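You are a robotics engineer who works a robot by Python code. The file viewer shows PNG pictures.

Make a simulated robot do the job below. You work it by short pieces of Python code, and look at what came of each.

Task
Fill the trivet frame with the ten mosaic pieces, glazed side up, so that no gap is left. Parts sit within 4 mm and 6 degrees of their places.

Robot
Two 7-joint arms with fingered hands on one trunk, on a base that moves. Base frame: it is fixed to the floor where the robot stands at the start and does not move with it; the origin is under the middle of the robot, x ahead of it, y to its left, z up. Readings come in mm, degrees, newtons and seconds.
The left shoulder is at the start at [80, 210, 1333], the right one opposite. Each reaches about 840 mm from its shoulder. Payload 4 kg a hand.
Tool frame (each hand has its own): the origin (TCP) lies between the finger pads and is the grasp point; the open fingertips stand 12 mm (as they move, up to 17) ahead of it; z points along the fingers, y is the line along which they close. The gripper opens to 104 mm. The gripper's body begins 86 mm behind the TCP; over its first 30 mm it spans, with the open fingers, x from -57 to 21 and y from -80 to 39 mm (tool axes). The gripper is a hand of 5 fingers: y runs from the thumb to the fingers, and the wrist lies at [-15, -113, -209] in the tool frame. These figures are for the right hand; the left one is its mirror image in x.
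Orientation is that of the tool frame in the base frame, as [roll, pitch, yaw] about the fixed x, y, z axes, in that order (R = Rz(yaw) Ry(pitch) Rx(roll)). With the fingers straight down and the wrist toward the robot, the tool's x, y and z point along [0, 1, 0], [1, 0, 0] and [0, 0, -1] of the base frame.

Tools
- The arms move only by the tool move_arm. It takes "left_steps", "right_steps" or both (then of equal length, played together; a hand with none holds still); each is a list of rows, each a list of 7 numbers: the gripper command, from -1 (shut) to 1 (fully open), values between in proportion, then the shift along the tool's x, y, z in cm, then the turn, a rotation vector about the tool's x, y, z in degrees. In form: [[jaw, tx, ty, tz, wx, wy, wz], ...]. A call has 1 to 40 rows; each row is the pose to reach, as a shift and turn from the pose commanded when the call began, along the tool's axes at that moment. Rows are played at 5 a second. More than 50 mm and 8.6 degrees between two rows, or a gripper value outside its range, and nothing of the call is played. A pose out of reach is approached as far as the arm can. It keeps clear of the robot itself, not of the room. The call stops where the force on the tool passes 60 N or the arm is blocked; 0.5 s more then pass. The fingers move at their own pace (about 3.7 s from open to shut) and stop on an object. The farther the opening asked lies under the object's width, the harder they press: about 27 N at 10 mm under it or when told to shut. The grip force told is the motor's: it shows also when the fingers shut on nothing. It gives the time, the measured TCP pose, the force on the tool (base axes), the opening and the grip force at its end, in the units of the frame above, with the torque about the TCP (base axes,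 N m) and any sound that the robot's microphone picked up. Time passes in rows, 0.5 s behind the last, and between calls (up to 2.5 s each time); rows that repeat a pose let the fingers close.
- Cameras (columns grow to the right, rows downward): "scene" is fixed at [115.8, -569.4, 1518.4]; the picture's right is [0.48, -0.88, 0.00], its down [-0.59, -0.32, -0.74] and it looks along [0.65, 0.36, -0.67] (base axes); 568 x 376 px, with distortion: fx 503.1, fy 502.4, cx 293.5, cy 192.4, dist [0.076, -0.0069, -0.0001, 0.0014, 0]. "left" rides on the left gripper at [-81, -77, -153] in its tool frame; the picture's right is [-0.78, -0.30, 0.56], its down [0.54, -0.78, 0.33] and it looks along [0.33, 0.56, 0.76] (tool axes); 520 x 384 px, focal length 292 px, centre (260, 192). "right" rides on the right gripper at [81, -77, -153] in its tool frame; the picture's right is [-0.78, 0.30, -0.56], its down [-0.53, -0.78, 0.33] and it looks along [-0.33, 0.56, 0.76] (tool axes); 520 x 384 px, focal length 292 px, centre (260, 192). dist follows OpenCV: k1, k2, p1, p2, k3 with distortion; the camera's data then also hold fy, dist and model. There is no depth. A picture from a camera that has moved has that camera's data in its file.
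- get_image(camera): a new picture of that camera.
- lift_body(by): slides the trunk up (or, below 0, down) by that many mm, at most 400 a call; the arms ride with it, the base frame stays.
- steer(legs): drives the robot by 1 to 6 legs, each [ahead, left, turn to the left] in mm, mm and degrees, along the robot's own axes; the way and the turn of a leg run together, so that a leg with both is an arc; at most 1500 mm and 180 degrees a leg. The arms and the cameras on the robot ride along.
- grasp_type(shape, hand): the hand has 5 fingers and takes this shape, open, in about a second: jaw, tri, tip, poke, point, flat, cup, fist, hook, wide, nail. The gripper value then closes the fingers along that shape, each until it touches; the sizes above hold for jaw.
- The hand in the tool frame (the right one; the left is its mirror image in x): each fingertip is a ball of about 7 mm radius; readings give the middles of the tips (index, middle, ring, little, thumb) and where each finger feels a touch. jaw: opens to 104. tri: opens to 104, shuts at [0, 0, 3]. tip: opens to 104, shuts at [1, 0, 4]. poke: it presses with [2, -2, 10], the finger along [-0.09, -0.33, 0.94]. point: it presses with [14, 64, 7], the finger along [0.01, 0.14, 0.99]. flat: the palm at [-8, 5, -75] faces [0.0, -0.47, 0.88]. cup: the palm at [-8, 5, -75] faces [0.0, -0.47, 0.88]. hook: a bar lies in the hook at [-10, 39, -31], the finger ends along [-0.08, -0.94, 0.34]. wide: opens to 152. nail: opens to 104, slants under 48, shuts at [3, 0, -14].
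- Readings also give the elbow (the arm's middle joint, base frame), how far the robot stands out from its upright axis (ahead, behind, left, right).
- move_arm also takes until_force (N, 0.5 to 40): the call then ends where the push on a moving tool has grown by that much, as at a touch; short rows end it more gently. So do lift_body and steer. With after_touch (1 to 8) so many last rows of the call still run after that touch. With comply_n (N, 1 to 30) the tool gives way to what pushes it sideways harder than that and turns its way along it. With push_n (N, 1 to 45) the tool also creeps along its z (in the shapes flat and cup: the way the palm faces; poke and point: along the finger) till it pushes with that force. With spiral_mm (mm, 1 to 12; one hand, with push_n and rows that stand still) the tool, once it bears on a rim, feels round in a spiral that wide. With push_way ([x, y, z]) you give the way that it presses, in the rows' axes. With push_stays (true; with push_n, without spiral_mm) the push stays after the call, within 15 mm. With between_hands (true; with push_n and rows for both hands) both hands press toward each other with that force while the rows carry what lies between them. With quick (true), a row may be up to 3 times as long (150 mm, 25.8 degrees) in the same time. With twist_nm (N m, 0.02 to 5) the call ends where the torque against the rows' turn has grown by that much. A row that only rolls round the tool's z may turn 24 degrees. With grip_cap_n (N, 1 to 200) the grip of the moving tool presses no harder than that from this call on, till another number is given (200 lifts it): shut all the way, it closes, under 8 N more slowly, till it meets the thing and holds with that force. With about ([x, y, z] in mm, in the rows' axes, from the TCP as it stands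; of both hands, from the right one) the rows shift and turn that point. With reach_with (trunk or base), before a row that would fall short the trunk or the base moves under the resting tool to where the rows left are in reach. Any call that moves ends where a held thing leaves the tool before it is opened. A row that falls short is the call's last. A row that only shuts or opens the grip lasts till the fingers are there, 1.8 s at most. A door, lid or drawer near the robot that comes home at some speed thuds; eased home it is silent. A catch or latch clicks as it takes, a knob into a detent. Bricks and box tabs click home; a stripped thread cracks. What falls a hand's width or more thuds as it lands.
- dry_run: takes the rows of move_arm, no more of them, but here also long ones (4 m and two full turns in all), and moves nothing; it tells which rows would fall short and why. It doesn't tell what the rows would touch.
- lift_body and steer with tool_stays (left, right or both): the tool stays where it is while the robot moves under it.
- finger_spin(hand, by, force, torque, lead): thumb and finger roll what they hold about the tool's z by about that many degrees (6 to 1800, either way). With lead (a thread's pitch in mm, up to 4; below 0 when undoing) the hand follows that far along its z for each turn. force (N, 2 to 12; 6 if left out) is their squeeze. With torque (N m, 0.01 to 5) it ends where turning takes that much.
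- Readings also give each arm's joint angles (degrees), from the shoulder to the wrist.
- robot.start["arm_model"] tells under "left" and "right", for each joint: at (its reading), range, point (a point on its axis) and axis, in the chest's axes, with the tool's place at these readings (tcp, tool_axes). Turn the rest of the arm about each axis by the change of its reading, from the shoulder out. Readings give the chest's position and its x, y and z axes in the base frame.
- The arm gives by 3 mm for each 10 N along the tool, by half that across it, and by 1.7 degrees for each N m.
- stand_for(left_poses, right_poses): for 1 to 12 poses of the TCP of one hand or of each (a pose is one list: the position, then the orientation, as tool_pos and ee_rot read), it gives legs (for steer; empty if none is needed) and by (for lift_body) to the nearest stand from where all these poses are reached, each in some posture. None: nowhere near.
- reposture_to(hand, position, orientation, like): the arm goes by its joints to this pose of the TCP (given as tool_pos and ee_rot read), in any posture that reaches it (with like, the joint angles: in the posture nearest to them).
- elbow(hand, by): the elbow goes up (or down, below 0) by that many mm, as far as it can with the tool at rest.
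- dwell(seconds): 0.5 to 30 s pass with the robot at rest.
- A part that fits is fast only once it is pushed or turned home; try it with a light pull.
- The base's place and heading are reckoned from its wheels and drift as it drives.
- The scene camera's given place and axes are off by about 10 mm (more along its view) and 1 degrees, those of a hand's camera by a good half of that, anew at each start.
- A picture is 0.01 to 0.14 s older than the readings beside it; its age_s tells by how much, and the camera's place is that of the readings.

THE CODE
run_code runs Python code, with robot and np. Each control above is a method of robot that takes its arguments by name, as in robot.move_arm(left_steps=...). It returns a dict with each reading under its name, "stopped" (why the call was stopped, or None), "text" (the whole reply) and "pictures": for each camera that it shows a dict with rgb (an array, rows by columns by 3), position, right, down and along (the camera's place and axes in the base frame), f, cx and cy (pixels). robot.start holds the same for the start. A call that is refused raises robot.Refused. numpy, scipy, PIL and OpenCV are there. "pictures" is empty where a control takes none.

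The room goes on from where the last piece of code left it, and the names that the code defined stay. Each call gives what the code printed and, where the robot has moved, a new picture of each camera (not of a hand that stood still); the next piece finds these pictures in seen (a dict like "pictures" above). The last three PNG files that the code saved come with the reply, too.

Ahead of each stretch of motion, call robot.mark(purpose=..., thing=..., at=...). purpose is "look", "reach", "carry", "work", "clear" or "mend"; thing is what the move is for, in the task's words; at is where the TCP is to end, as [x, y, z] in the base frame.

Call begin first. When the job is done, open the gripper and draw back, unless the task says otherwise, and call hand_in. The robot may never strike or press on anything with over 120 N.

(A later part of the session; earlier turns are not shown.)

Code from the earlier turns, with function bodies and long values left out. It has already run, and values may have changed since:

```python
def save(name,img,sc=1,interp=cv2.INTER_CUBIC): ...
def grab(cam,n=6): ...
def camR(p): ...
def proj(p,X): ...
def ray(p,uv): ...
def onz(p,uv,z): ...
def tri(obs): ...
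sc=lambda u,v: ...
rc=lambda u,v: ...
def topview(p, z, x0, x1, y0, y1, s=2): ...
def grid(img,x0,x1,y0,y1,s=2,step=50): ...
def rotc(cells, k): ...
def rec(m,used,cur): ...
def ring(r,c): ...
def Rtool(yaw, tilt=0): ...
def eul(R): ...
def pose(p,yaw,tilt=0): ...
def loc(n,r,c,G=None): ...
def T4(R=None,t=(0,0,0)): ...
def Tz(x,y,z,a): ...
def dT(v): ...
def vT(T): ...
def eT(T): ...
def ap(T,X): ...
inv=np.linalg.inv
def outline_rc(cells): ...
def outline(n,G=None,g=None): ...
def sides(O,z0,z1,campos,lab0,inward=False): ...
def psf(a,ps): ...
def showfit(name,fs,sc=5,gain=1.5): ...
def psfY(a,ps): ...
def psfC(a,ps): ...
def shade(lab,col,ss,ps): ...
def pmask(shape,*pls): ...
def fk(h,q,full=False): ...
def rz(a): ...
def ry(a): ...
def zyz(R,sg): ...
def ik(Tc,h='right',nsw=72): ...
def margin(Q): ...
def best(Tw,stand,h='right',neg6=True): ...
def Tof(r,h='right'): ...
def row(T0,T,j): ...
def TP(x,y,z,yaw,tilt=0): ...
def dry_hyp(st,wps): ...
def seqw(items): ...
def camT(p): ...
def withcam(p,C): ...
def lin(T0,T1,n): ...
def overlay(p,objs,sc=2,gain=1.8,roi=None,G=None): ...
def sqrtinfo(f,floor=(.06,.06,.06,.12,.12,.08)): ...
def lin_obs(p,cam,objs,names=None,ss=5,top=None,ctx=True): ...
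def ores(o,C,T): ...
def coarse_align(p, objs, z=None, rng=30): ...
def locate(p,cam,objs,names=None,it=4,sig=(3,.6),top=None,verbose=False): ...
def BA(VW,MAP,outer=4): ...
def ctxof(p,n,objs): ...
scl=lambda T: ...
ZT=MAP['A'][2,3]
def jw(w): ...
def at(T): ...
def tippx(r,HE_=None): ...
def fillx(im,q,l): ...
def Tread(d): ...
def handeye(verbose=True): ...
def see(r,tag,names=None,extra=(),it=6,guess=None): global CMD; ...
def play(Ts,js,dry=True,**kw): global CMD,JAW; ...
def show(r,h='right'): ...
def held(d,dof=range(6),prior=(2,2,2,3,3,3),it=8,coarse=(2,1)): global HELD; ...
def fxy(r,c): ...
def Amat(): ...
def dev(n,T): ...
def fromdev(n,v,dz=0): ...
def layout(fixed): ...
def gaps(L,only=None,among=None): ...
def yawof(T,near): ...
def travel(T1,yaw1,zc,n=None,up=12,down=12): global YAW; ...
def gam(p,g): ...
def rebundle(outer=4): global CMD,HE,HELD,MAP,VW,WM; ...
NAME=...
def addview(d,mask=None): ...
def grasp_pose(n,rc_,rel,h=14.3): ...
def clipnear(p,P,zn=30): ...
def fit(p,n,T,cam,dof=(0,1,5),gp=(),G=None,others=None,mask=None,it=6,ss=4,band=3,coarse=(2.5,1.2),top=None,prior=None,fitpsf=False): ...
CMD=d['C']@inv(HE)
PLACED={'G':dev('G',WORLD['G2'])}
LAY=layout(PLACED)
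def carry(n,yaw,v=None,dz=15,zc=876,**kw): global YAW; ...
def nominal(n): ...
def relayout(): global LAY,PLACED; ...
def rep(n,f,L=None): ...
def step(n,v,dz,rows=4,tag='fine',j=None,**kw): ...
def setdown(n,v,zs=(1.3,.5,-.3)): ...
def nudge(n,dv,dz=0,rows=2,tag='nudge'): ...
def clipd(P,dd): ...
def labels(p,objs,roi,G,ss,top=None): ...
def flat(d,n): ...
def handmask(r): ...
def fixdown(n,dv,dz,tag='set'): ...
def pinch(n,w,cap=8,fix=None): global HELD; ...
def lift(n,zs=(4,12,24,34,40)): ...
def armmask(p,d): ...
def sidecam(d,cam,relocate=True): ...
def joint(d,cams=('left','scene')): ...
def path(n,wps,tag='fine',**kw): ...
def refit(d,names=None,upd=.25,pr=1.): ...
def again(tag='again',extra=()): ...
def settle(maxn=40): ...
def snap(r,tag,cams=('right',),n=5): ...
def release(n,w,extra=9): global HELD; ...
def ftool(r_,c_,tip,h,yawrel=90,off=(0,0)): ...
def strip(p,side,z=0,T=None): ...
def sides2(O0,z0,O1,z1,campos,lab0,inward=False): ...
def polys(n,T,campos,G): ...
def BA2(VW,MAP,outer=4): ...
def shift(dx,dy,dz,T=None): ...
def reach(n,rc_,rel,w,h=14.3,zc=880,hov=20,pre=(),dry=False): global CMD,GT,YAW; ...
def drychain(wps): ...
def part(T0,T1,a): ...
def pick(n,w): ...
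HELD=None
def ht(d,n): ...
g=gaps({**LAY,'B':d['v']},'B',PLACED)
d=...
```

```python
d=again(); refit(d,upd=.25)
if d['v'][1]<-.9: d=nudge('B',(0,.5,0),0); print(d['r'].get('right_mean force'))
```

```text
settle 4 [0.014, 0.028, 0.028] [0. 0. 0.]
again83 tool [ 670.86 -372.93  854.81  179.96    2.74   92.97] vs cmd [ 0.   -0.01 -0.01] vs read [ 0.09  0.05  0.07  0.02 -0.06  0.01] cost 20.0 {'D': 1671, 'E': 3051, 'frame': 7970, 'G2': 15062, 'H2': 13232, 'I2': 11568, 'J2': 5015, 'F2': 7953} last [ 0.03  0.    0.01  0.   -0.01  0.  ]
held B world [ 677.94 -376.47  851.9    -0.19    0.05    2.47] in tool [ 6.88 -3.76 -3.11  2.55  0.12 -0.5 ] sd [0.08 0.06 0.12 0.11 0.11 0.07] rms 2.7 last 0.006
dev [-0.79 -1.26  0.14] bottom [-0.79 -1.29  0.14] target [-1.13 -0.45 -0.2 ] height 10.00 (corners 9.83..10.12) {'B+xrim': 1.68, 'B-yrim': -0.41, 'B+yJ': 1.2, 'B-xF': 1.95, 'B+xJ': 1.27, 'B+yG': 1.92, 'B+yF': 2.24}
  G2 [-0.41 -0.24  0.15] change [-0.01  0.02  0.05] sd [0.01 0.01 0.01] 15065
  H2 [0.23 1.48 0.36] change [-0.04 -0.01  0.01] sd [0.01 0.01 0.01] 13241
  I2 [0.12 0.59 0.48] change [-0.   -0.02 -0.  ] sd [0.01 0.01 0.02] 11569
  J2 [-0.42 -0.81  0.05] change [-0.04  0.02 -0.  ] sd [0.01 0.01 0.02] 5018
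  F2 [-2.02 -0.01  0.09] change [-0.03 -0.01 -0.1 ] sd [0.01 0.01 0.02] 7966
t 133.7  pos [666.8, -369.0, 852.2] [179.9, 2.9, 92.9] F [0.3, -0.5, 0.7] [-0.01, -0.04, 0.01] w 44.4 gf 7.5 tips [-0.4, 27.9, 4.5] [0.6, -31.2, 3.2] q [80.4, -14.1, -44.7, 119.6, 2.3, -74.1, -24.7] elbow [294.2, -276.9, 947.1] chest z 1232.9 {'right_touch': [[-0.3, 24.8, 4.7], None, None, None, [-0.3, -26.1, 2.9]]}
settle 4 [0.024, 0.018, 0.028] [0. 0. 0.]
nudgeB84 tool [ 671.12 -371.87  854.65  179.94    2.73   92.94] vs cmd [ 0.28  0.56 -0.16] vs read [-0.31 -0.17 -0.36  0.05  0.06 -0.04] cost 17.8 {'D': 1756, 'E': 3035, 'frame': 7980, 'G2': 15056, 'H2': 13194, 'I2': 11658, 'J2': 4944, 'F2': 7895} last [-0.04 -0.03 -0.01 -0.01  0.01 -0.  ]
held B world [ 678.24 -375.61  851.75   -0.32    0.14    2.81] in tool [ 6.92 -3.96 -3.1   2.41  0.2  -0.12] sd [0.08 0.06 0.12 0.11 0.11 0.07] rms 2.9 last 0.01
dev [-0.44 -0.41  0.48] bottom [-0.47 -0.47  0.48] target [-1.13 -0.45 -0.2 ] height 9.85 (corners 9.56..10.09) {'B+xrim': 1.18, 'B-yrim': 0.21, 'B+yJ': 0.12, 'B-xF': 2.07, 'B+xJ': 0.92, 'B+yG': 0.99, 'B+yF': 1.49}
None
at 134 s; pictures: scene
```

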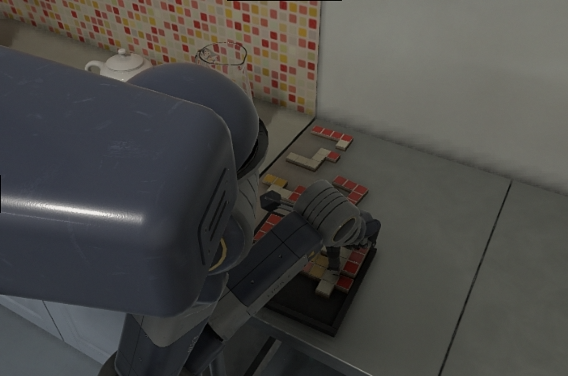

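```python
d=release('B',49,extra=4); d['q']['mask']=d['right']['mask']; refit(d,upd=.2,pr=2)
```

```text
t 134.8  pos [666.7, -368.9, 852.1] [179.9, 2.7, 93.1] F [0.0, 0.2, 0.5] [0.0, -0.01, 0.02] w 52.7 gf 0.2 tips [0.0, 32.9, 4.0] [0.7, -35.1, 2.9] q [80.4, -14.0, -44.7, 119.6, 2.4, -74.1, -24.7] elbow [295.7, -277.0, 943.8] chest z 1232.9 {'left_mean force': [0.12, -0.08, -0.06], 'right_mean force': [-0.08, -0.07, 1.19], 'right_touch': [[3.6, 36.0, 11.6], None, None, None, [4.1, -38.8, 11.5]]}
settle 4 [0.019, 0.028, 0.014] [0. 0. 0.]
relB85 tool [ 671.06 -371.74  854.61  179.97    2.71   92.97] vs cmd [-0.06  0.13 -0.05] vs read [-0.22 -0.16 -0.41  0.07 -0.01  0.03] cost 21.3 {'D': 1759, 'E': 3045, 'frame': 7924, 'G2': 14823, 'H2': 13180, 'I2': 11672, 'J2': 5294, 'F2': 7064} last [-0.04 -0.05 -0.04 -0.01  0.01 -0.  ]
held B world [ 677.43 -375.19  841.89    0.05    0.24    2.03] in tool [  6.17  -3.17 -12.88   2.76   0.32  -0.93] sd [0.05 0.05 0.08 0.05 0.07 0.04] rms 2.8 last 0.026
dev [-1.24  0.05 -0.3 ] bottom [-1.29  0.06 -0.3 ] target [-1.13 -0.45 -0.2 ] height -0.01 (corners -0.21..0.15) {'B+xrim': 2.27, 'B-yrim': 0.8, 'B+yJ': 0.01, 'B-xF': 1.23, 'B+xJ': 1.49, 'B+yG': 0.52, 'B+yF': 0.64}
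flat 2.79 dev [-1.24  0.04 -0.28] bottom [-1.24  0.04 -0.28] target [-1.13 -0.45 -0.2 ] height 0.00 (corners 0.00..0.00) {'B+xrim': 2.22, 'B-yrim': 0.8, 'B+yJ': 0.02, 'B-xF': 1.29, 'B+xJ': 1.45, 'B+yG': 0.54, 'B+yF': 0.66}
  G2 [-0.43 -0.28  0.1 ] change [-0.03 -0.02  0.  ] sd [0.   0.01 0.01] 15245
  H2 [0.24 1.45 0.36] change [-0.04 -0.04  0.01] sd [0.01 0.01 0.01] 13171
  I2 [0.12 0.59 0.45] change [-0.   -0.03 -0.03] sd [0.01 0.01 0.02] 11679
  J2 [-0.43 -0.8   0.04] change [-0.04  0.03 -0.02] sd [0.01 0.01 0.02] 6171
  F2 [-1.97  0.03  0.19] change [ 0.02  0.02 -0.  ] sd [0.01 0.01 0.02] 7985
  B2 [-1.24  0.03 -0.29] change [-0.   -0.02 -0.01] sd [0.02 0.01 0.03] 5830
at 135 s; pictures: scene, right, a.png
```

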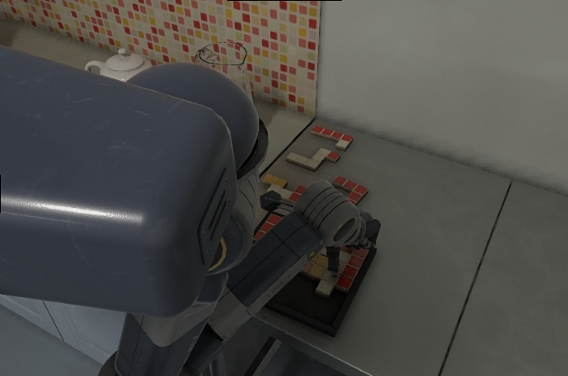

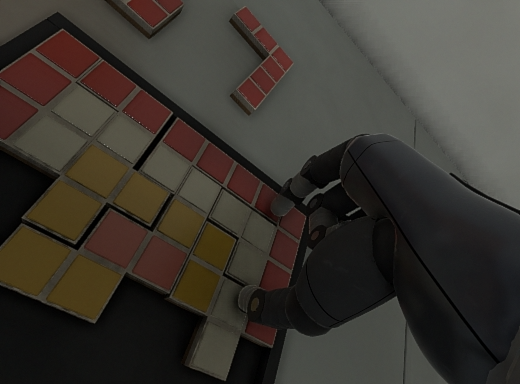

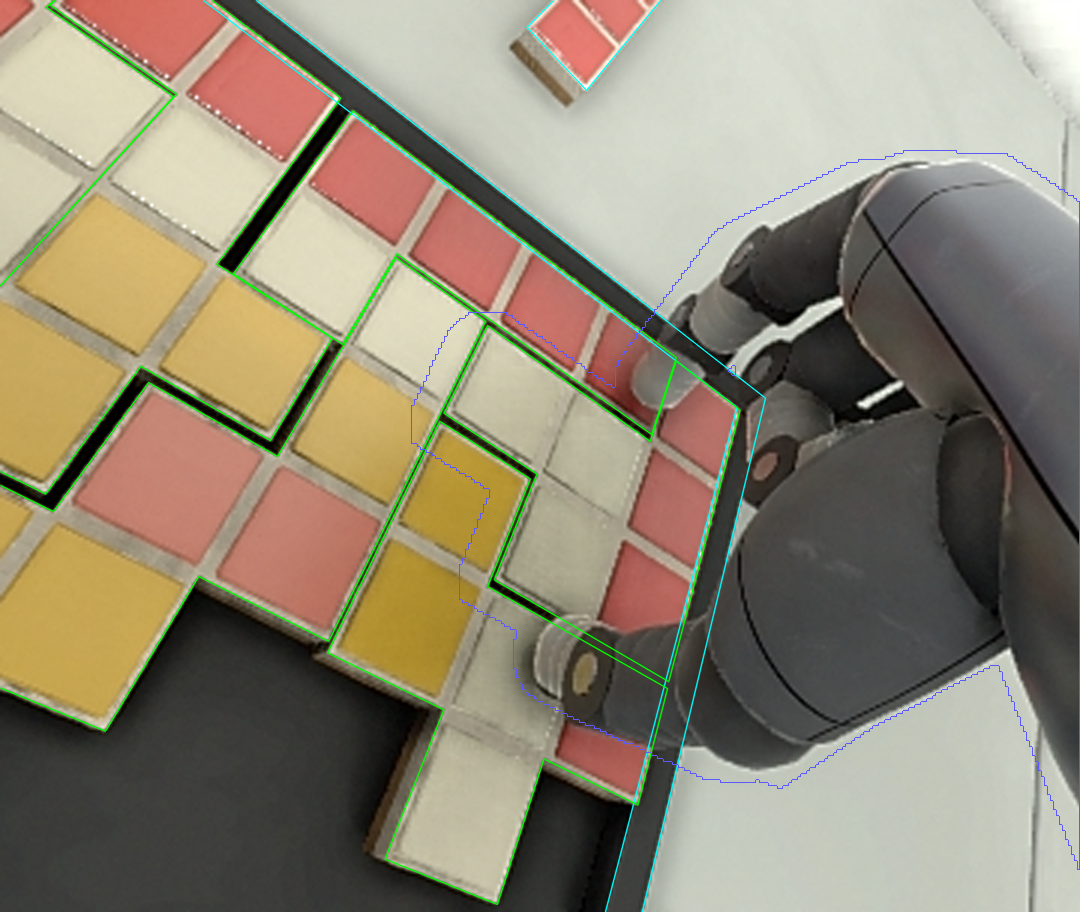

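```python
g,y=grasp_pose('C',(1,1.76),90); pl=(fromdev('C',LAY['C'])@T4(t=loc('C',1,1.76)))[:2,3]
t=drychain([(*CMD[:2,3],876,92),(*g[:2,3],876,y),(*g[:3,3],y),(*g[:2,3],872,y),(*pl,872,2),(*pl,845,2)]); print(t)
g2,y2=grasp_pose('E',(1,2),180); pl2=(fromdev('E',LAY['E'])@T4(t=loc('E',1,2)))[:2,3]
print('E174',drychain([(*g2[:2,3],876,y2),(*g2[:3,3],y2),(*g2[:2,3],872,y2),(*pl2,872,2),(*pl2,853,2)]))
print('E-6',drychain([(*g2[:2,3],876,y2-180),(*g2[:3,3],y2-180),(*g2[:2,3],872,y2-180),(*pl2,872,182),(*pl2,853,182)]))
if 'every' in t:
    d=reach('C',(1,1.76),90,85,h=13.4,zc=874); d=pick('C',74); print(CMD[2,3]-ZT)
```

```text
every row is in reach
E174 every row is in reach
E-6 every row is in reach
t 138.2  pos [918.1, -188.8, 853.3] [180.0, 0.6, 89.0] F [-0.4, 0.0, 0.0] [0.0, 0.0, -0.01] w 85.6 gf 0.1 tips [0.4, 49.8, 4.1] [-0.1, -51.8, 3.0] q [24.1, 49.2, -49.5, 57.8, 11.8, -64.6, 40.5] elbow [565.8, -381.8, 1028.9] chest z 1233.3 {}
settle 4 [0.019, 0.014, 0.013] [0. 0. 0.]
preC tool [ 921.91 -193.53  854.42 -179.84    0.37   88.86] vs cmd [-2.46 -2.46 -0.87] vs read [-0.94 -1.33 -0.54  0.09  0.15  0.  ] cost 12.7 {'A': 2423, 'C': 7634, 'E': 2338} last [ 0.03  0.02 -0.01  0.   -0.01  0.  ]
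target [ 924.37 -191.07  835.3   180.      0.     88.69]
settle 4 [0.01, 0.022, 0.018] [0. 0. 0.]
again87 tool [ 921.9  -193.54  854.47 -179.82    0.34   88.86] vs cmd [-0.01 -0.    0.04] vs read [-0.94 -1.33 -0.58  0.11  0.18  0.  ] cost 12.3 {'A': 2423, 'C': 7634, 'E': 2339} last [ 0.02  0.02 -0.01  0.01 -0.    0.  ]
t 139.5  pos [921.5, -185.8, 833.6] [179.9, -0.1, 88.5] F [-0.9, 0.3, -0.9] [-0.02, 0.01, 0.0] w 85.6 gf 0.1 tips [0.4, 49.8, 4.1] [-0.1, -51.8, 3.0] q [23.5, 49.0, -51.1, 54.4, 11.9, -60.8, 42.6] elbow [564.9, -380.9, 1024.3] chest z 1233.1 {}
settle 4 [0.011, 0.01, 0.015] [0. 0. 0.]
lowC tool [ 924.73 -190.73  835.21 -179.95   -0.33   88.35] vs cmd [ 0.36  0.34 -0.09] vs read [-0.31 -0.68 -0.18  0.07  0.15  0.11] cost 14.9 {'A': 2390, 'C': 7768, 'E': 2269} last [-0.04  0.03  0.03  0.01  0.01  0.  ]
err [-0.35 -0.35 -0.09 -0.05 -0.33 -0.34]
2.4416680124535333
at 140 s; pictures: scene, right, a.png
```

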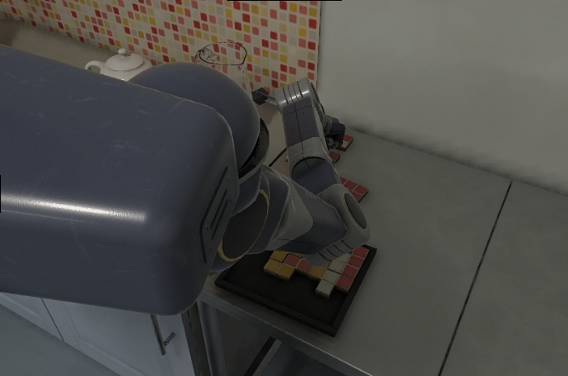

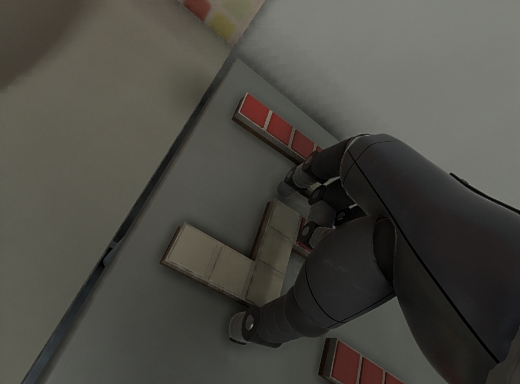

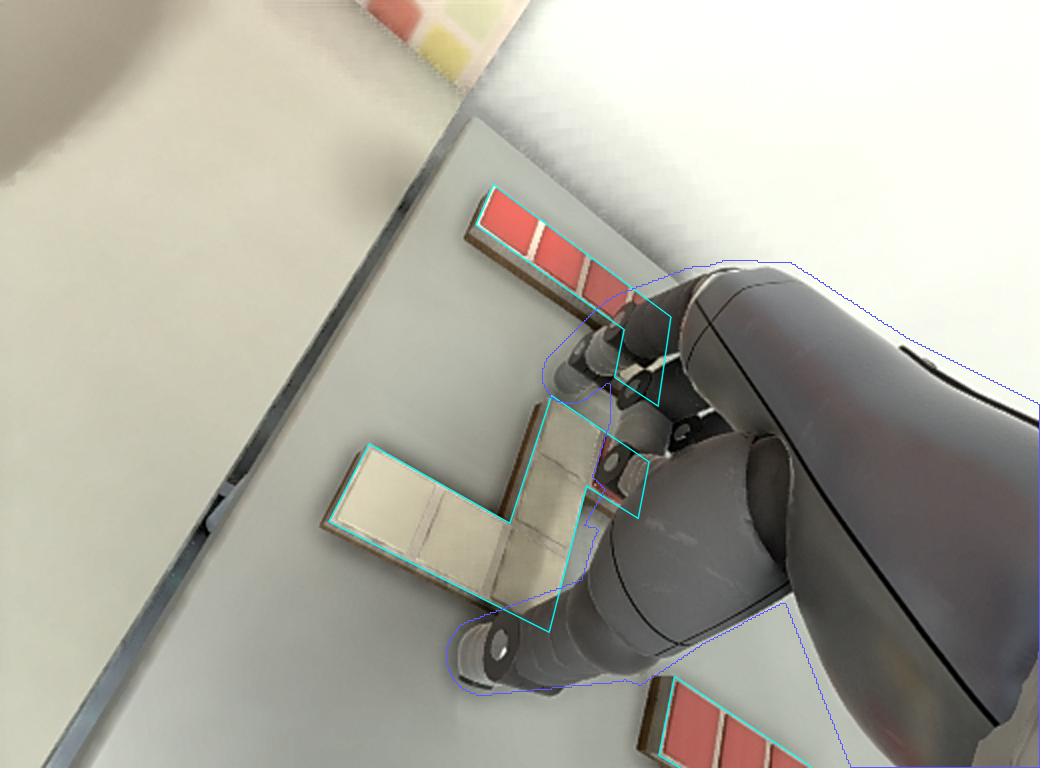

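```python
d=pinch('C',74,cap=8); print(CMD[2,3]-ZT)
def okgrip(d,w): return d['r']['right_grip_force']>4 and d['r']['right_width']>w-8 and CMD[2,3]-ZT<4.1 and abs(d['r'].get('right_mean force',d['r']['right_wrist_force'])[2])<1.2
if okgrip(d,74):
    robot.mark(purpose='carry',thing=NAME['C'],at=at(fromdev('C',LAY['C'])@inv(HELD[1])))
    d=carry('C',2,np.array([-2,1.5,0]),dz=16,zc=872); refit(d,upd=None); Tj=joint(d)
```

```text
t 141.0  pos [921.4, -185.6, 833.5] [179.9, -0.1, 88.5] F [-0.6, 1.1, 0.1] [0.03, -0.03, 0.01] w 72.9 gf 8.4 tips [0.4, 40.8, 3.5] [-0.1, -44.2, 3.1] q [23.6, 49.0, -51.1, 54.5, 11.9, -60.8, 42.6] elbow [562.8, -378.2, 1026.1] chest z 1233.1 {'left_mean force': [-0.2, 0.05, -0.13], 'right_mean force': [0.09, -0.26, 0.17], 'right_touch': [[-0.3, 36.0, 3.8], None, None, None, [1.0, -38.0, 2.8]]}
settle 4 [0.014, 0.011, 0.01] [0. 0. 0.]
gripC tool [ 924.73 -190.69  835.15 -179.89   -0.4    88.39] vs cmd [-0.01  0.04 -0.06] vs read [-0.41 -0.66 -0.21  0.14  0.22  0.07] cost 8.2 {'A': 2379, 'E': 2264} last [ 0.02  0.03 -0.01  0.01 -0.01  0.  ]
held C world [ 919.11 -188.58  832.97   -0.16    0.82   -1.64] in tool [-5.67  1.94 -2.2  -0.56  0.71 -0.03] sd [0.04 0.03 0.09 0.08 0.09 0.03] rms 3.2 last 0.083
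moved [-0.35  0.05  0.21 -0.16  0.82 -0.33]
2.3797606097983817
t 145.8  pos [580.6, -267.6, 858.6] [178.8, -0.8, 2.4] F [-0.3, -0.1, -0.9] [-0.01, 0.02, 0.0] w 70.9 gf 8.1 tips [0.4, 40.8, 3.5] [-1.5, -43.5, 3.5] q [-91.4, 25.6, 84.2, 105.5, -66.7, -112.2, 92.8] elbow [284.8, -235.3, 961.2] chest z 1233.9 {'right_touch': [[0.3, 36.4, 3.9], None, None, None, [-0.6, -38.6, 3.8]]}
settle 10 [0.014, 0.017, 0.044, 0.051, 0.031, 0.036, 0.018, 0.02, 0.02] [0. 0. 0.]
overC tool [ 584.87 -271.67  858.73  178.88   -0.83    2.31] vs cmd [ 1.99 -1.04 -1.42] vs read [ 0.6   0.61  1.02  0.04  0.14 -0.03] cost 12.8 {'E': 664, 'frame': 15384, 'G2': 6482, 'H2': 10896, 'I2': 12891, 'J2': 6718, 'F2': 3961, 'B2': 5036} last [-0.05  0.03  0.04  0.01  0.01  0.  ]
held C world [ 586.57 -265.97  857.48    1.27   -0.66  -86.52] in tool [-5.65  1.9  -1.17  0.46  0.48  1.18] sd [0.03 0.03 0.07 0.08 0.06 0.02] rms 2.2 last 0.005
dev [-0.09  0.36  1.15] bottom [0.15 0.25 1.15] target [-0.3   0.66  0.33] height 15.58 (corners 14.75..16.66) {'C+xG': -0.56, 'C-xrim': 1.45, 'C+xI': 1.19, 'C-yH': 0.5, 'C-yG': 1.48}
  G2 [-0.44 -0.23  0.16] change [-0.05  0.03  0.06] sd [0.01 0.02 0.02] 6478
  H2 [0.31 1.46 0.43] change [ 0.03 -0.03  0.08] sd [0.01 0.01 0.01] 10906
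  I2 [0.08 0.66 0.45] change [-0.04  0.05 -0.03] sd [0.01 0.01 0.01] 12907
  J2 [-0.31 -0.89  0.09] change [ 0.08 -0.06  0.04] sd [0.01 0.01 0.01] 6717
  F2 [-2.04 -0.03  0.15] change [-0.04 -0.04 -0.04] sd [0.02 0.01 0.02] 3958
  B2 [-1.23  0.02 -0.14] change [ 0.   -0.02  0.14] sd [0.01 0.02 0.02] 5034
joint 3 13.6 dev [-0.23  0.33  1.13] bottom [-0.01  0.21  1.13] target [-0.3   0.66  0.33] height 15.66 (corners 14.90..16.61) {'C+xG': -0.38, 'C-xrim': 1.28, 'C+xI': 1.35, 'C-yH': 0.46, 'C-yG': 1.45}
at 146 s; pictures: scene, right, a.png
```

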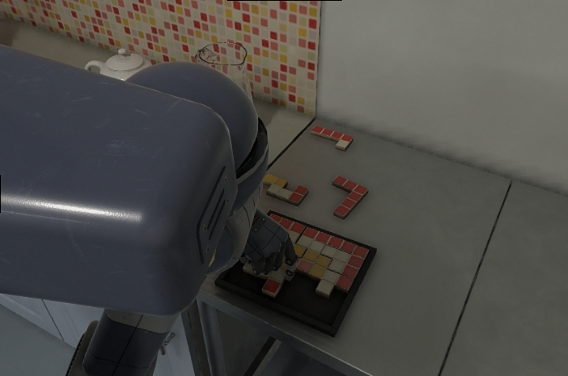

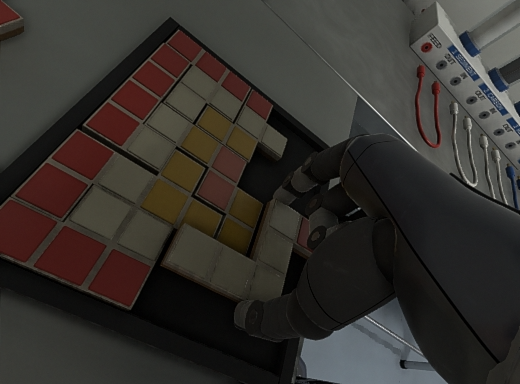

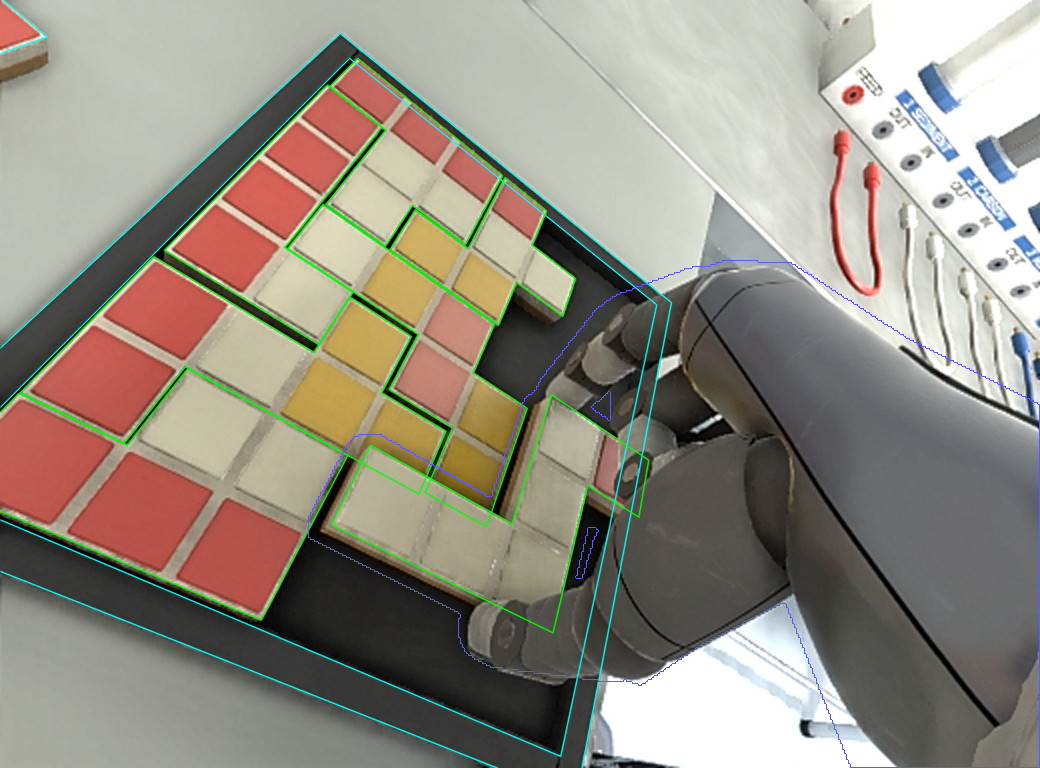

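```python
d=again()
d=path('C',[((-1.2,1.3,.1),12.5,3),((-1.1,1.3,.1),8.5,2),((-.4,1.0,.1),2.8,4)],until_force=4); refit(d,upd=.3)
```

```text
settle 4 [0.014, 0.018, 0.036] [0. 0. 0.]
again91 tool [ 584.88 -271.68  858.69  178.87   -0.83    2.31] vs cmd [ 0.   -0.01 -0.04] vs read [ 0.6   0.63  1.06  0.03  0.14 -0.04] cost 11.7 {'E': 664, 'frame': 15383, 'G2': 6480, 'H2': 10938, 'I2': 12944, 'J2': 6717, 'F2': 3963, 'B2': 5035} last [-0.02  0.02  0.02  0.01  0.    0.  ]
held C world [ 586.58 -265.98  857.47    1.29   -0.7   -86.51] in tool [-5.66  1.91 -1.14  0.48  0.45  1.19] sd [0.03 0.03 0.07 0.08 0.05 0.02] rms 2.2 last 0.012
dev [-0.08  0.36  1.17] bottom [0.17 0.23 1.17] target [-0.3   0.66  0.33] height 15.57 (corners 14.71..16.67) {'C+xG': -0.59, 'C-xrim': 1.47, 'C+xI': 1.18, 'C-yH': 0.49, 'C-yG': 1.47}
t 147.9  pos [579.5, -265.8, 844.3] [179.4, 0.3, 1.3] F [0.4, 0.1, -0.8] [-0.02, 0.0, 0.02] w 73.7 gf 8.0 tips [0.4, 40.8, 3.5] [-1.5, -43.5, 3.5] q [-90.4, 39.8, 96.1, 103.3, -77.6, -98.2, 89.7] elbow [265.2, -172.2, 1003.7] chest z 1233.9 {'right_touch': [[0.0, 36.6, 3.7], None, None, None, [0.1, -37.3, 2.8]]}
settle 4 [0.021, 0.014, 0.013] [0. 0. 0.]
fineC92 tool [ 584.45 -270.    845.96  179.45    0.26    1.23] vs cmd [-0.    1.03  0.06] vs read [ 0.81  1.18  0.45 -0.04  0.12 -0.04] cost 8.0 {'E': 196, 'frame': 17041, 'G2': 7104, 'H2': 12913, 'I2': 14389, 'J2': 7581, 'F2': 4293, 'B2': 5567} last [-0.01  0.03 -0.04  0.    0.    0.  ]
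held C world [ 586.18 -264.49  843.75   -0.62   -0.47  -88.05] in tool [-5.49  1.86 -2.15 -0.35  0.07  0.72] sd [0.03 0.04 0.07 0.06 0.05 0.02] rms 2.4 last 0.007
dev [-0.41  1.86 -0.38] bottom [-0.53  1.77 -0.38] target [-0.3   0.66  0.33] height 1.85 (corners 1.00..2.68) {'C+xG': 0.81, 'C-xrim': 0.16, 'C+xI': 1.27, 'C-yH': 0.92, 'C-yG': 2.68}
  G2 [-0.4  -0.21  0.14] change [0.   0.05 0.04] sd [0.01 0.01 0.02] 7105
  H2 [0.27 1.45 0.41] change [-0.01 -0.04  0.06] sd [0.01 0.01 0.01] 12898
  I2 [0.09 0.62 0.44] change [-0.03  0.   -0.04] sd [0.01 0.   0.01] 14375
  J2 [-0.34 -0.91  0.07] change [ 0.04 -0.08  0.02] sd [0.01 0.01 0.01] 7574
  F2 [-2.02 -0.02  0.2 ] change [-0.03 -0.02  0.01] sd [0.02 0.01 0.02] 4291
  B2 [-1.24  0.02 -0.15] change [-0.   -0.02  0.13] sd [0.01 0.02 0.02] 5556
at 148 s; pictures: scene, right
```

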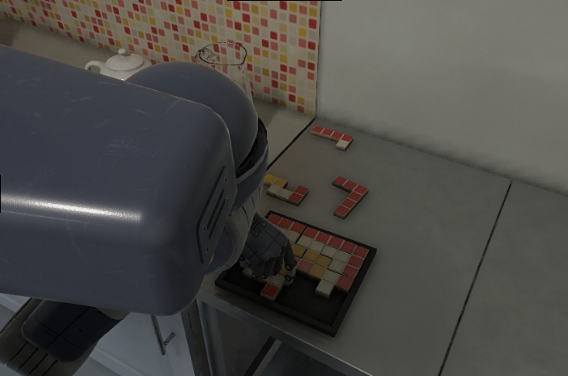

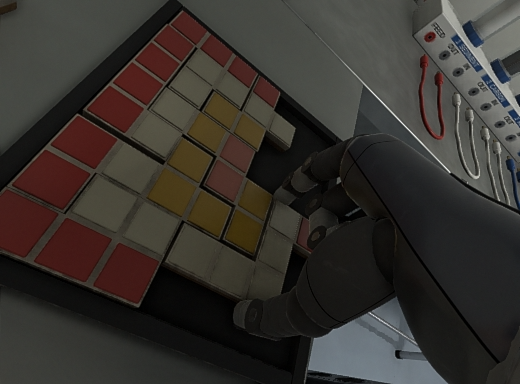

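```python
d=again(); v=d['v']
d=fixdown('C',(np.array([-.05,.5,.1])-v)*[.8,.9,.8],-ht(d,'C')+.1); v=flat(d,'C'); refit(d,upd=.25)
```

```text
settle 5 [0.032, 0.017, 0.035, 0.013] [0. 0. 0.]
again93 tool [ 584.45 -269.97  845.98  179.45    0.26    1.23] vs cmd [0.   0.03 0.01] vs read [ 0.82  1.15  0.44 -0.05  0.12 -0.04] cost 8.4 {'E': 197, 'frame': 17039, 'G2': 7106, 'H2': 12913, 'I2': 14365, 'J2': 7574, 'F2': 4291, 'B2': 5565} last [-0.    0.02 -0.02  0.    0.    0.  ]
held C world [ 586.18 -264.47  843.76   -0.63   -0.47  -88.06] in tool [-5.49  1.86 -2.16 -0.36  0.08  0.71] sd [0.03 0.04 0.07 0.06 0.05 0.02] rms 2.5 last 0.012
dev [-0.41  1.88 -0.38] bottom [-0.53  1.79 -0.38] target [-0.3   0.66  0.33] height 1.86 (corners 1.00..2.69) {'C+xG': 0.81, 'C-xrim': 0.15, 'C+xI': 1.27, 'C-yH': 0.95, 'C-yG': 2.71}
t 149.0  pos [579.9, -268.0, 841.8] [179.2, 0.3, 1.9] F [-0.5, 0.6, 0.7] [0.08, 0.05, 0.0] w 72.3 gf 7.8 tips [0.4, 40.8, 3.5] [-0.6, -44.3, 3.4] q [-90.7, 39.3, 96.5, 103.2, -77.1, -97.8, 89.5] elbow [264.6, -172.0, 1003.1] chest z 1233.9 {'right_touch': [[0.1, 35.8, 3.5], None, None, None, [-0.8, -37.6, 2.3]]}
settle 4 [0.017, 0.03, 0.031] [0. 0. 0.]
setC94 tool [ 585.03 -271.33  843.47  179.37    0.26    1.73] vs cmd [ 0.21 -0.11 -0.75] vs read [ 0.69  0.43 -0.17  0.09  0.19  0.1 ] cost 10.5 {'E': 184, 'frame': 17242, 'G2': 7083, 'H2': 13197, 'I2': 14680, 'J2': 7688, 'F2': 4343, 'B2': 5602} last [-0.04  0.    0.02  0.    0.01 -0.01]
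held C world [ 585.63 -266.45  840.54    1.05   -0.94  -87.13] in tool [-4.89  0.75 -2.87  1.32 -0.32  1.14] sd [0.04 0.05 0.09 0.08 0.07 0.03] rms 2.6 last 0.145
dev [-1.05 -0.07  0.55] bottom [-0.85 -0.25  0.55] target [-0.3   0.66  0.33] height -1.36 (corners -2.27..-0.53) {'C+xG': 0.88, 'C-xrim': 0.27, 'C+xI': 2.1, 'C-yH': -0.3, 'C-yG': 0.94}
flat 2.76 dev [-0.65  0.47  0.25] bottom [-0.65  0.47  0.25] target [-0.3   0.66  0.33] height 0.00 (corners 0.00..0.00) {'C+xG': 0.89, 'C-xrim': 0.39, 'C+xI': 1.76, 'C-yH': 0.22, 'C-yG': 1.64}
  G2 [-0.41 -0.2   0.12] change [-0.01  0.06  0.01] sd [0.01 0.01 0.02] 7094
  H2 [0.28 1.44 0.39] change [ 0.   -0.04  0.04] sd [0.01 0.01 0.01] 13210
  I2 [0.09 0.65 0.43] change [-0.04  0.03 -0.04] sd [0.01 0.   0.01] 14680
  J2 [-0.31 -0.92  0.07] change [ 0.07 -0.09  0.02] sd [0.01 0.01 0.01] 7669
  F2 [-2.06 -0.04  0.17] change [-0.07 -0.05 -0.02] sd [0.02 0.01 0.02] 4346
  B2 [-1.24 -0.02 -0.19] change [-0.01 -0.06  0.1 ] sd [0.01 0.02 0.02] 5603
at 149 s; pictures: scene
```

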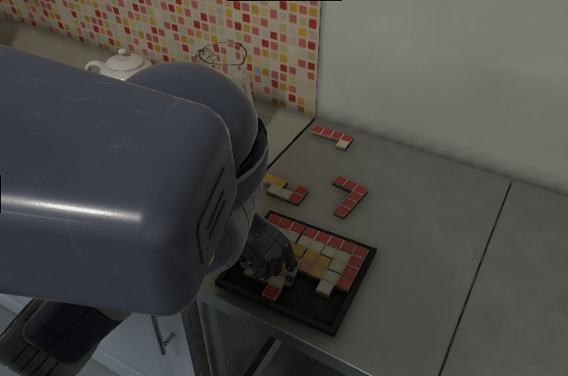

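```python
d=release('C',74,extra=7); d['q']['mask']=d['right']['mask']; refit(d,upd=.15)
print('E174',drychain([(*CMD[:2,3],874,2),(*g2[:2,3],874,y2),(*g2[:3,3],y2),(*g2[:2,3],872,y2),(*pl2,872,2),(*pl2,853,2)]))
print('E-6',drychain([(*CMD[:2,3],874,2),(*g2[:2,3],874,y2-180),(*g2[:3,3],y2-180),(*g2[:2,3],872,y2-180),(*pl2,872,182),(*pl2,853,182)]))
```

```text
t 150.3  pos [580.1, -268.3, 841.7] [179.2, 0.3, 1.9] F [0.5, 0.9, 0.5] [-0.01, -0.04, -0.05] w 81.2 gf 0.0 tips [0.7, 48.8, 3.9] [-1.2, -48.0, 2.5] q [-90.7, 39.3, 96.5, 103.2, -77.2, -97.8, 89.5] elbow [264.6, -172.0, 1003.1] chest z 1233.8 {'left_mean force': [0.04, -0.23, -0.04], 'right_mean force': [0.17, 0.19, 0.12]}
settle 4 [0.025, 0.038, 0.015] [0. 0. 0.]
relC95 tool [ 585.23 -271.6   843.31  179.35    0.27    1.7 ] vs cmd [ 0.2  -0.27 -0.15] vs read [ 0.7   0.42 -0.15  0.1   0.17  0.11] cost 8.5 {'E': 183, 'frame': 17253, 'G2': 7110, 'H2': 13204, 'I2': 14863, 'J2': 7730, 'F2': 4350, 'B2': 5616} last [-0.03  0.    0.01  0.    0.01  0.  ]
held C world [ 585.42 -266.6   840.27    1.05   -1.07  -87.22] in tool [-5.03  0.35 -2.99  1.34 -0.43  1.07] sd [0.04 0.05 0.09 0.08 0.07 0.04] rms 2.6 last 0.25
dev [-1.26 -0.22  0.45] bottom [-1.06 -0.42  0.45] target [-0.3   0.66  0.33] height -1.63 (corners -2.62..-0.79) {'C+xG': 1.16, 'C-xrim': 0.03, 'C+xI': 2.29, 'C-yH': -0.52, 'C-yG': 0.77}
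flat 2.71 dev [-0.87  0.47  0.1 ] bottom [-0.87  0.47  0.1 ] target [-0.3   0.66  0.33] height 0.00 (corners 0.00..0.00) {'C+xG': 1.23, 'C-xrim': 0.12, 'C+xI': 1.9, 'C-yH': 0.08, 'C-yG': 1.63}
  G2 [-0.43 -0.21  0.18] change [-0.03  0.05  0.08] sd [0.01 0.01 0.02] 8286
  H2 [0.28 1.47 0.38] change [ 0.01 -0.02  0.02] sd [0.01 0.01 0.01] 13824
  I2 [0.13 0.64 0.46] change [ 0.    0.03 -0.02] sd [0.   0.   0.01] 15187
  J2 [-0.36 -0.91  0.07] change [ 0.02 -0.08  0.02] sd [0.01 0.01 0.01] 7723
  F2 [-2.05 -0.01  0.2 ] change [-0.06 -0.02  0.01] sd [0.02 0.01 0.02] 4350
  B2 [-1.26  0.03 -0.21] change [-0.02 -0.01  0.07] sd [0.01 0.02 0.02] 5618
  C2 [-0.73  0.49  0.11] change [0.15 0.01 0.01] sd [0.02 0.02 0.03] 7552
E174 every row is in reach
E-6 right hand would fall short: row 18, 19 (row 18: joint 6 at its end (1 is at the shoulder); short by 15.0 mm and 223.0 degrees; another posture of the arm reaches the last pose; with reach_with the robot looks for a place from which the rows are in reach)[ 576.14 -220.39  872.    182.  ]
at 150 s; pictures: scene, right, a.png
```

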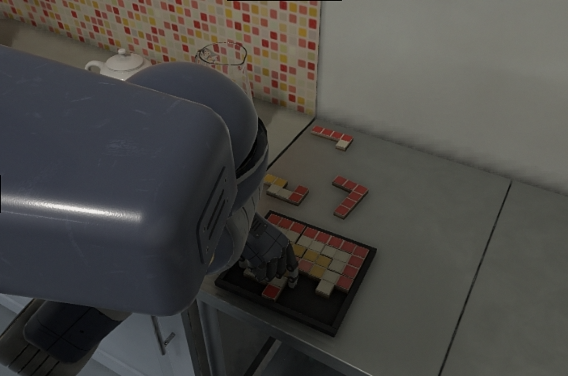

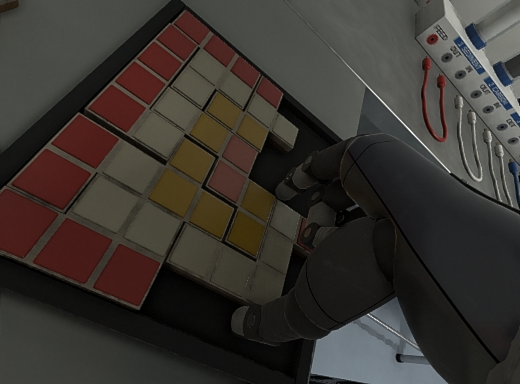

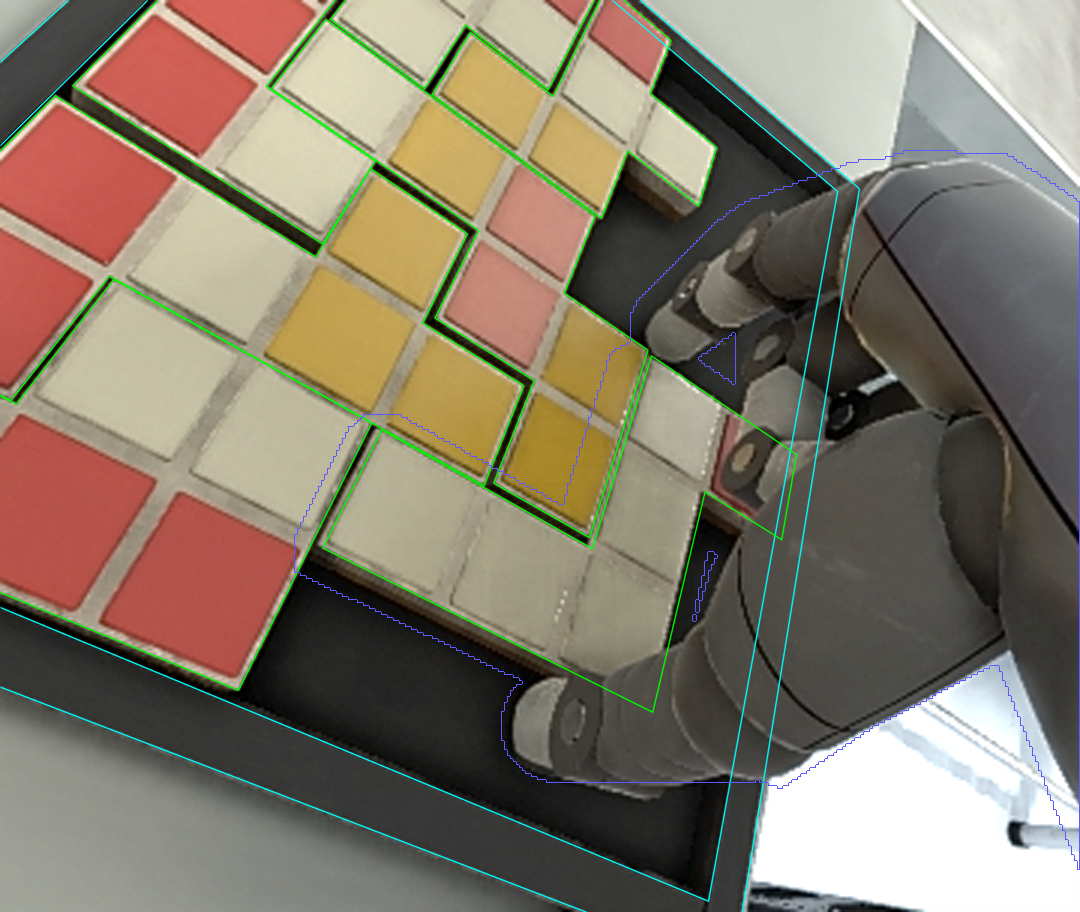

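```python
d=reach('E',(1,2),180,36,h=14.1,zc=874); refit(d,upd=None); d=pick('E',24); print(CMD[2,3]-ZT)
```

```text
t 156.6  pos [843.2, -314.3, 853.7] [179.5, -0.1, 173.8] F [0.5, 0.2, 0.4] [0.03, 0.01, 0.03] w 35.4 gf 0.1 tips [-0.3, 25.7, 3.7] [0.2, -26.2, 3.2] q [11.3, 52.0, 42.7, 48.9, 4.2, -101.7, -102.5] elbow [574.7, -304.1, 1036.9] chest z 1234.0 {}
settle 4 [0.03, 0.035, 0.023] [0. 0. 0.]
preE tool [ 845.48 -316.55  855.99  179.72   -0.28  173.76] vs cmd [-1.58  1.51 -0.01] vs read [ 0.53  1.38 -1.41  0.28  0.04  0.  ] cost 18.4 {'D': 4046, 'E': 5362, 'frame': 7783, 'G2': 349, 'H2': 6530, 'I2': 6051, 'J2': 8525} last [ 0.05 -0.02  0.02 -0.   -0.01  0.  ]
target [ 847.05 -318.07  836.    180.      0.    173.78]
  H2 [0.29 1.51 0.47] change [0.02 0.02 0.11] sd [0.01 0.01 0.02] 6529
  I2 [0.16 0.63 0.36] change [ 0.03  0.02 -0.12] sd [0.01 0.01 0.03] 6051
  J2 [-0.31 -0.82  0.12] change [0.07 0.01 0.07] sd [0.01 0.   0.01] 8548
settle 4 [0.012, 0.015, 0.015] [0. 0. 0.]
again97 tool [ 845.5  -316.55  856.04  179.77   -0.3   173.77] vs cmd [0.02 0.01 0.05] vs read [ 0.51  1.39 -1.46  0.33  0.06 -0.  ] cost 17.0 {'D': 4054, 'E': 5360, 'frame': 7780, 'G2': 347, 'H2': 6526, 'I2': 6054, 'J2': 8522} last [ 0.04 -0.01  0.01 -0.   -0.01  0.  ]
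t 157.9  pos [844.1, -315.5, 833.3] [180.0, 0.0, 173.8] F [0.3, -0.3, -0.5] [0.02, 0.0, -0.02] w 35.4 gf 0.0 tips [-0.3, 25.7, 3.7] [0.2, -26.2, 3.2] q [12.2, 51.2, 42.3, 46.0, 4.3, -98.4, -103.8] elbow [568.0, -307.3, 1033.5] chest z 1234.0 {}
settle 4 [0.019, 0.04, 0.027] [0. 0. 0.]
lowE tool [ 846.67 -318.51  835.74 -179.82   -0.07  173.75] vs cmd [-0.38 -0.45 -0.26] vs read [ 0.61  0.18 -0.72  0.26  0.03  0.01] cost 15.5 {'D': 4478, 'E': 5625, 'frame': 7994, 'G2': 242, 'H2': 7200, 'I2': 2926, 'J2': 9388} last [-0.03  0.01 -0.    0.    0.01  0.  ]
err [-0.33  0.49 -0.26 -0.18 -0.07 -0.03]
2.9713643252460997
at 158 s; pictures: scene, right, a.png
```

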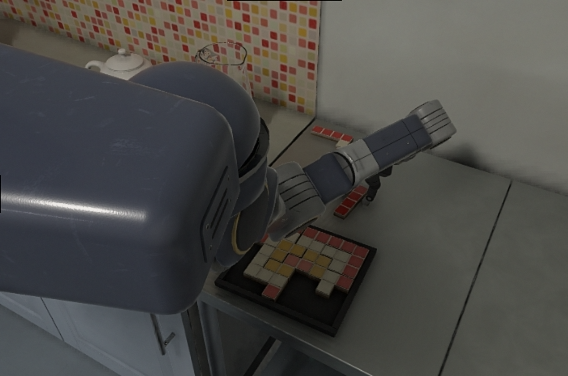

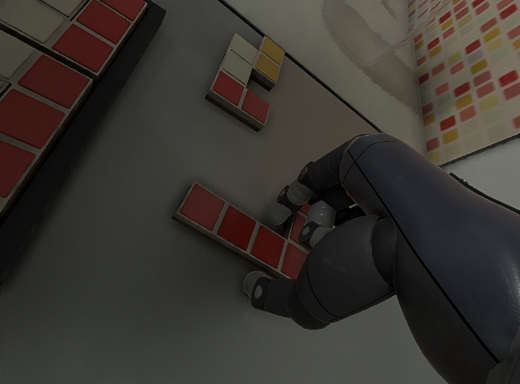

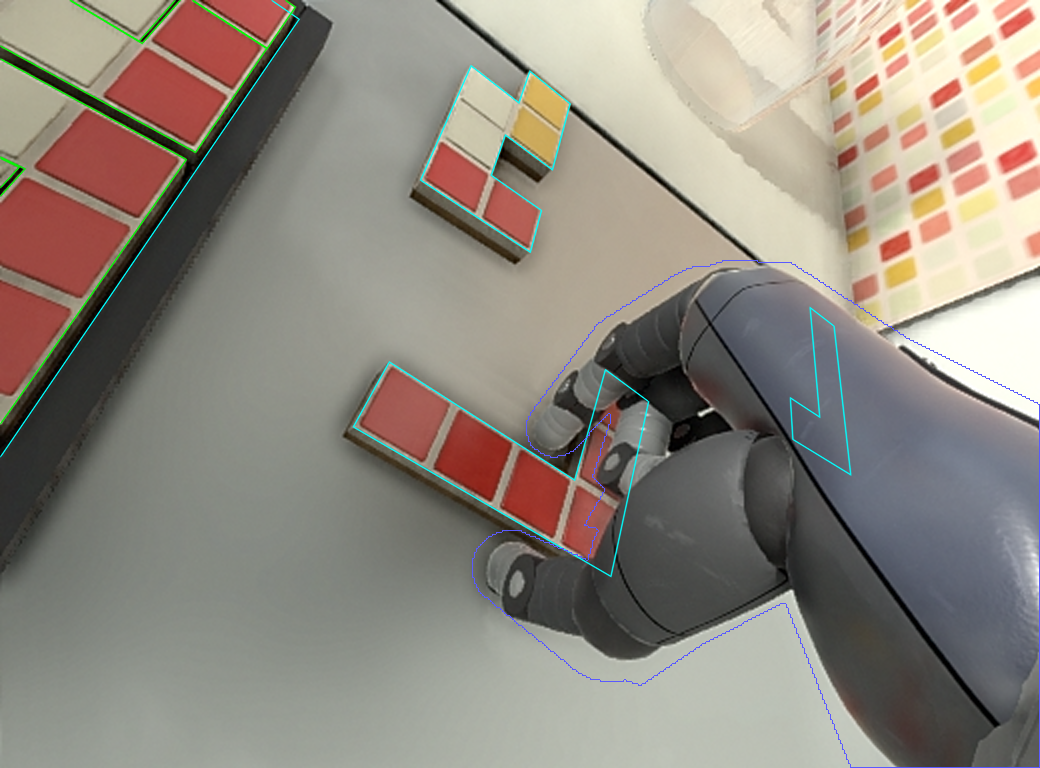

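```python
d=again()
d=pinch('E',24,cap=8,fix=T4(t=(0.2,.3,(ZT+3.7-CMD[2,3])))@CMD); print(CMD[2,3]-ZT)
if okgrip(d,24) and CMD[2,3]-ZT>3: d=lift('E',(3,9,15))
```

```text
settle 4 [0.028, 0.015, 0.013] [0. 0. 0.]
again99 tool [ 846.67 -318.51  835.73 -179.82   -0.07  173.75] vs cmd [-0.    0.   -0.01] vs read [ 0.61  0.18 -0.71  0.25  0.03  0.01] cost 14.7 {'D': 4478, 'E': 5625, 'frame': 7994, 'G2': 242, 'H2': 7197, 'I2': 2923, 'J2': 9391} last [-0.01  0.    0.01  0.    0.    0.  ]
t 159.4  pos [844.0, -315.4, 833.3] [179.9, 0.0, 173.8] F [-0.2, -0.3, -0.7] [0.01, -0.01, 0.01] w 23.0 gf 7.6 tips [-0.1, 15.7, 4.4] [-0.1, -18.2, 1.7] q [12.2, 51.2, 42.3, 46.0, 4.3, -98.5, -103.9] elbow [568.0, -307.3, 1033.5] chest z 1234.0 {'right_touch': [[-0.2, 11.8, 4.1], None, None, None, [-0.6, -12.6, 3.0]]}
settle 5 [0.035, 0.017, 0.032, 0.019] [0. 0. 0.]
gripE tool [ 846.57 -318.5   835.62 -179.81   -0.19  173.75] vs cmd [-0.3  -0.29 -0.85] vs read [ 0.58  0.12 -0.59  0.32  0.15  0.02] cost 14.8 {'D': 4479, 'frame': 8017, 'G2': 244, 'H2': 7211, 'I2': 2989, 'J2': 9408} last [-0.02  0.02 -0.04 -0.    0.01 -0.01]
held E world [ 848.1  -307.23  833.07   -0.72    0.07   -6.66] in tool [ 11.38  -0.3   -2.51  -0.52  -0.12 -90.41] sd [0.06 0.07 0.11 0.16 0.11 0.07] rms 5.5 last 0.005
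moved [-0.22 -0.79  0.31 -0.72  0.07 -0.44]
2.8542867542270187
at 159 s; pictures: scene, right
```

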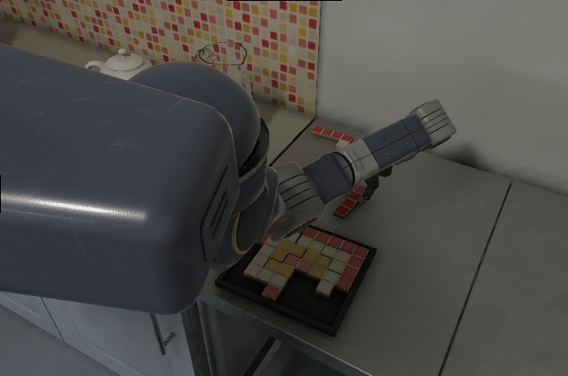

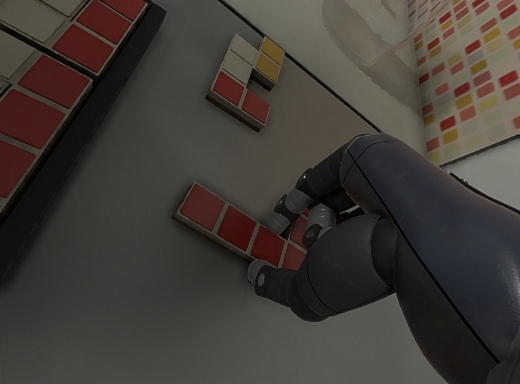

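```python
robot.mark(purpose='carry',thing=NAME['E'],at=at(fromdev('E',LAY['E'])@inv(HELD[1])))
d=carry('E',2,np.array([-2,1.6,0]),dz=17,zc=872); refit(d,upd=None); Tj=joint(d)
```

```text
t 165.6  pos [570.5, -217.7, 859.1] [179.2, -0.4, 3.0] F [0.1, -0.5, 0.8] [0.03, 0.0, -0.03] w 21.6 gf 8.3 tips [-0.1, 15.7, 4.4] [0.0, -18.7, 2.6] q [-91.8, 38.6, 86.1, 100.2, -77.5, -106.5, 95.4] elbow [265.8, -180.4, 999.4] chest z 1234.0 {'right_touch': [[-0.1, 10.7, 3.8], None, None, None, [-0.7, -13.1, 3.2]]}
settle 4 [0.035, 0.013, 0.013] [0. 0. 0.]
overE tool [ 575.63 -222.42  859.95  179.43   -0.54    2.85] vs cmd [ 0.95 -1.98 -1.36] vs read [ 0.59  1.53  0.01  0.09  0.13 -0.  ] cost 11.3 {'frame': 13047, 'G2': 5491, 'H2': 8231, 'I2': 9055, 'J2': 4846, 'F2': 3069, 'B2': 3862, 'C2': 2047} last [ 0.05 -0.01 -0.01 -0.   -0.01 -0.  ]
held E world [ 575.83 -233.82  857.      0.16    1.53 -177.28] in tool [ 11.37  -0.39  -3.06  -0.41   0.99 -90.13] sd [0.06 0.07 0.11 0.15 0.11 0.07] rms 4.6 last 0.008
dev [-1.17 -0.41  0.4 ] bottom [-0.89 -0.44  0.4 ] target [-0.51  0.41 -0.03] height 15.10 (corners 14.04..16.75) {'E-xrim': -0.1, 'E+yrim': 0.97, 'E+xI': 1.82, 'E-yC': -0.27, 'E+xC': 0.52}
  G2 [-0.49 -0.16  0.26] change [-0.09  0.1   0.16] sd [0.01 0.02 0.02] 5495
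  H2 [0.29 1.47 0.38] change [ 0.01 -0.01  0.02] sd [0.01 0.01 0.01] 8229
  I2 [0.13 0.66 0.41] change [ 0.01  0.04 -0.07] sd [0.01 0.01 0.01] 9057
  J2 [-0.32 -0.84  0.06] change [ 0.07 -0.01  0.01] sd [0.01 0.01 0.02] 4848
  F2 [-2.02 -0.09  0.19] change [-0.03 -0.1   0.  ] sd [0.02 0.02 0.03] 3067
  B2 [-1.24 -0.01 -0.23] change [-0.01 -0.06  0.05] sd [0.01 0.03 0.03] 3861
  C2 [-0.86  0.48 -0.04] change [ 0.02  0.   -0.14] sd [0.03 0.05 0.06] 2046
joint 2 13.6 dev [-1.19 -0.39  0.35] bottom [-0.91 -0.42  0.35] target [-0.51  0.41 -0.03] height 15.37 (corners 14.36..16.96) {'E-xrim': -0.11, 'E+yrim': 0.99, 'E+xI': 1.82, 'E-yC': -0.22, 'E+xC': 0.59}
at 166 s; pictures: scene, right, a.png
```

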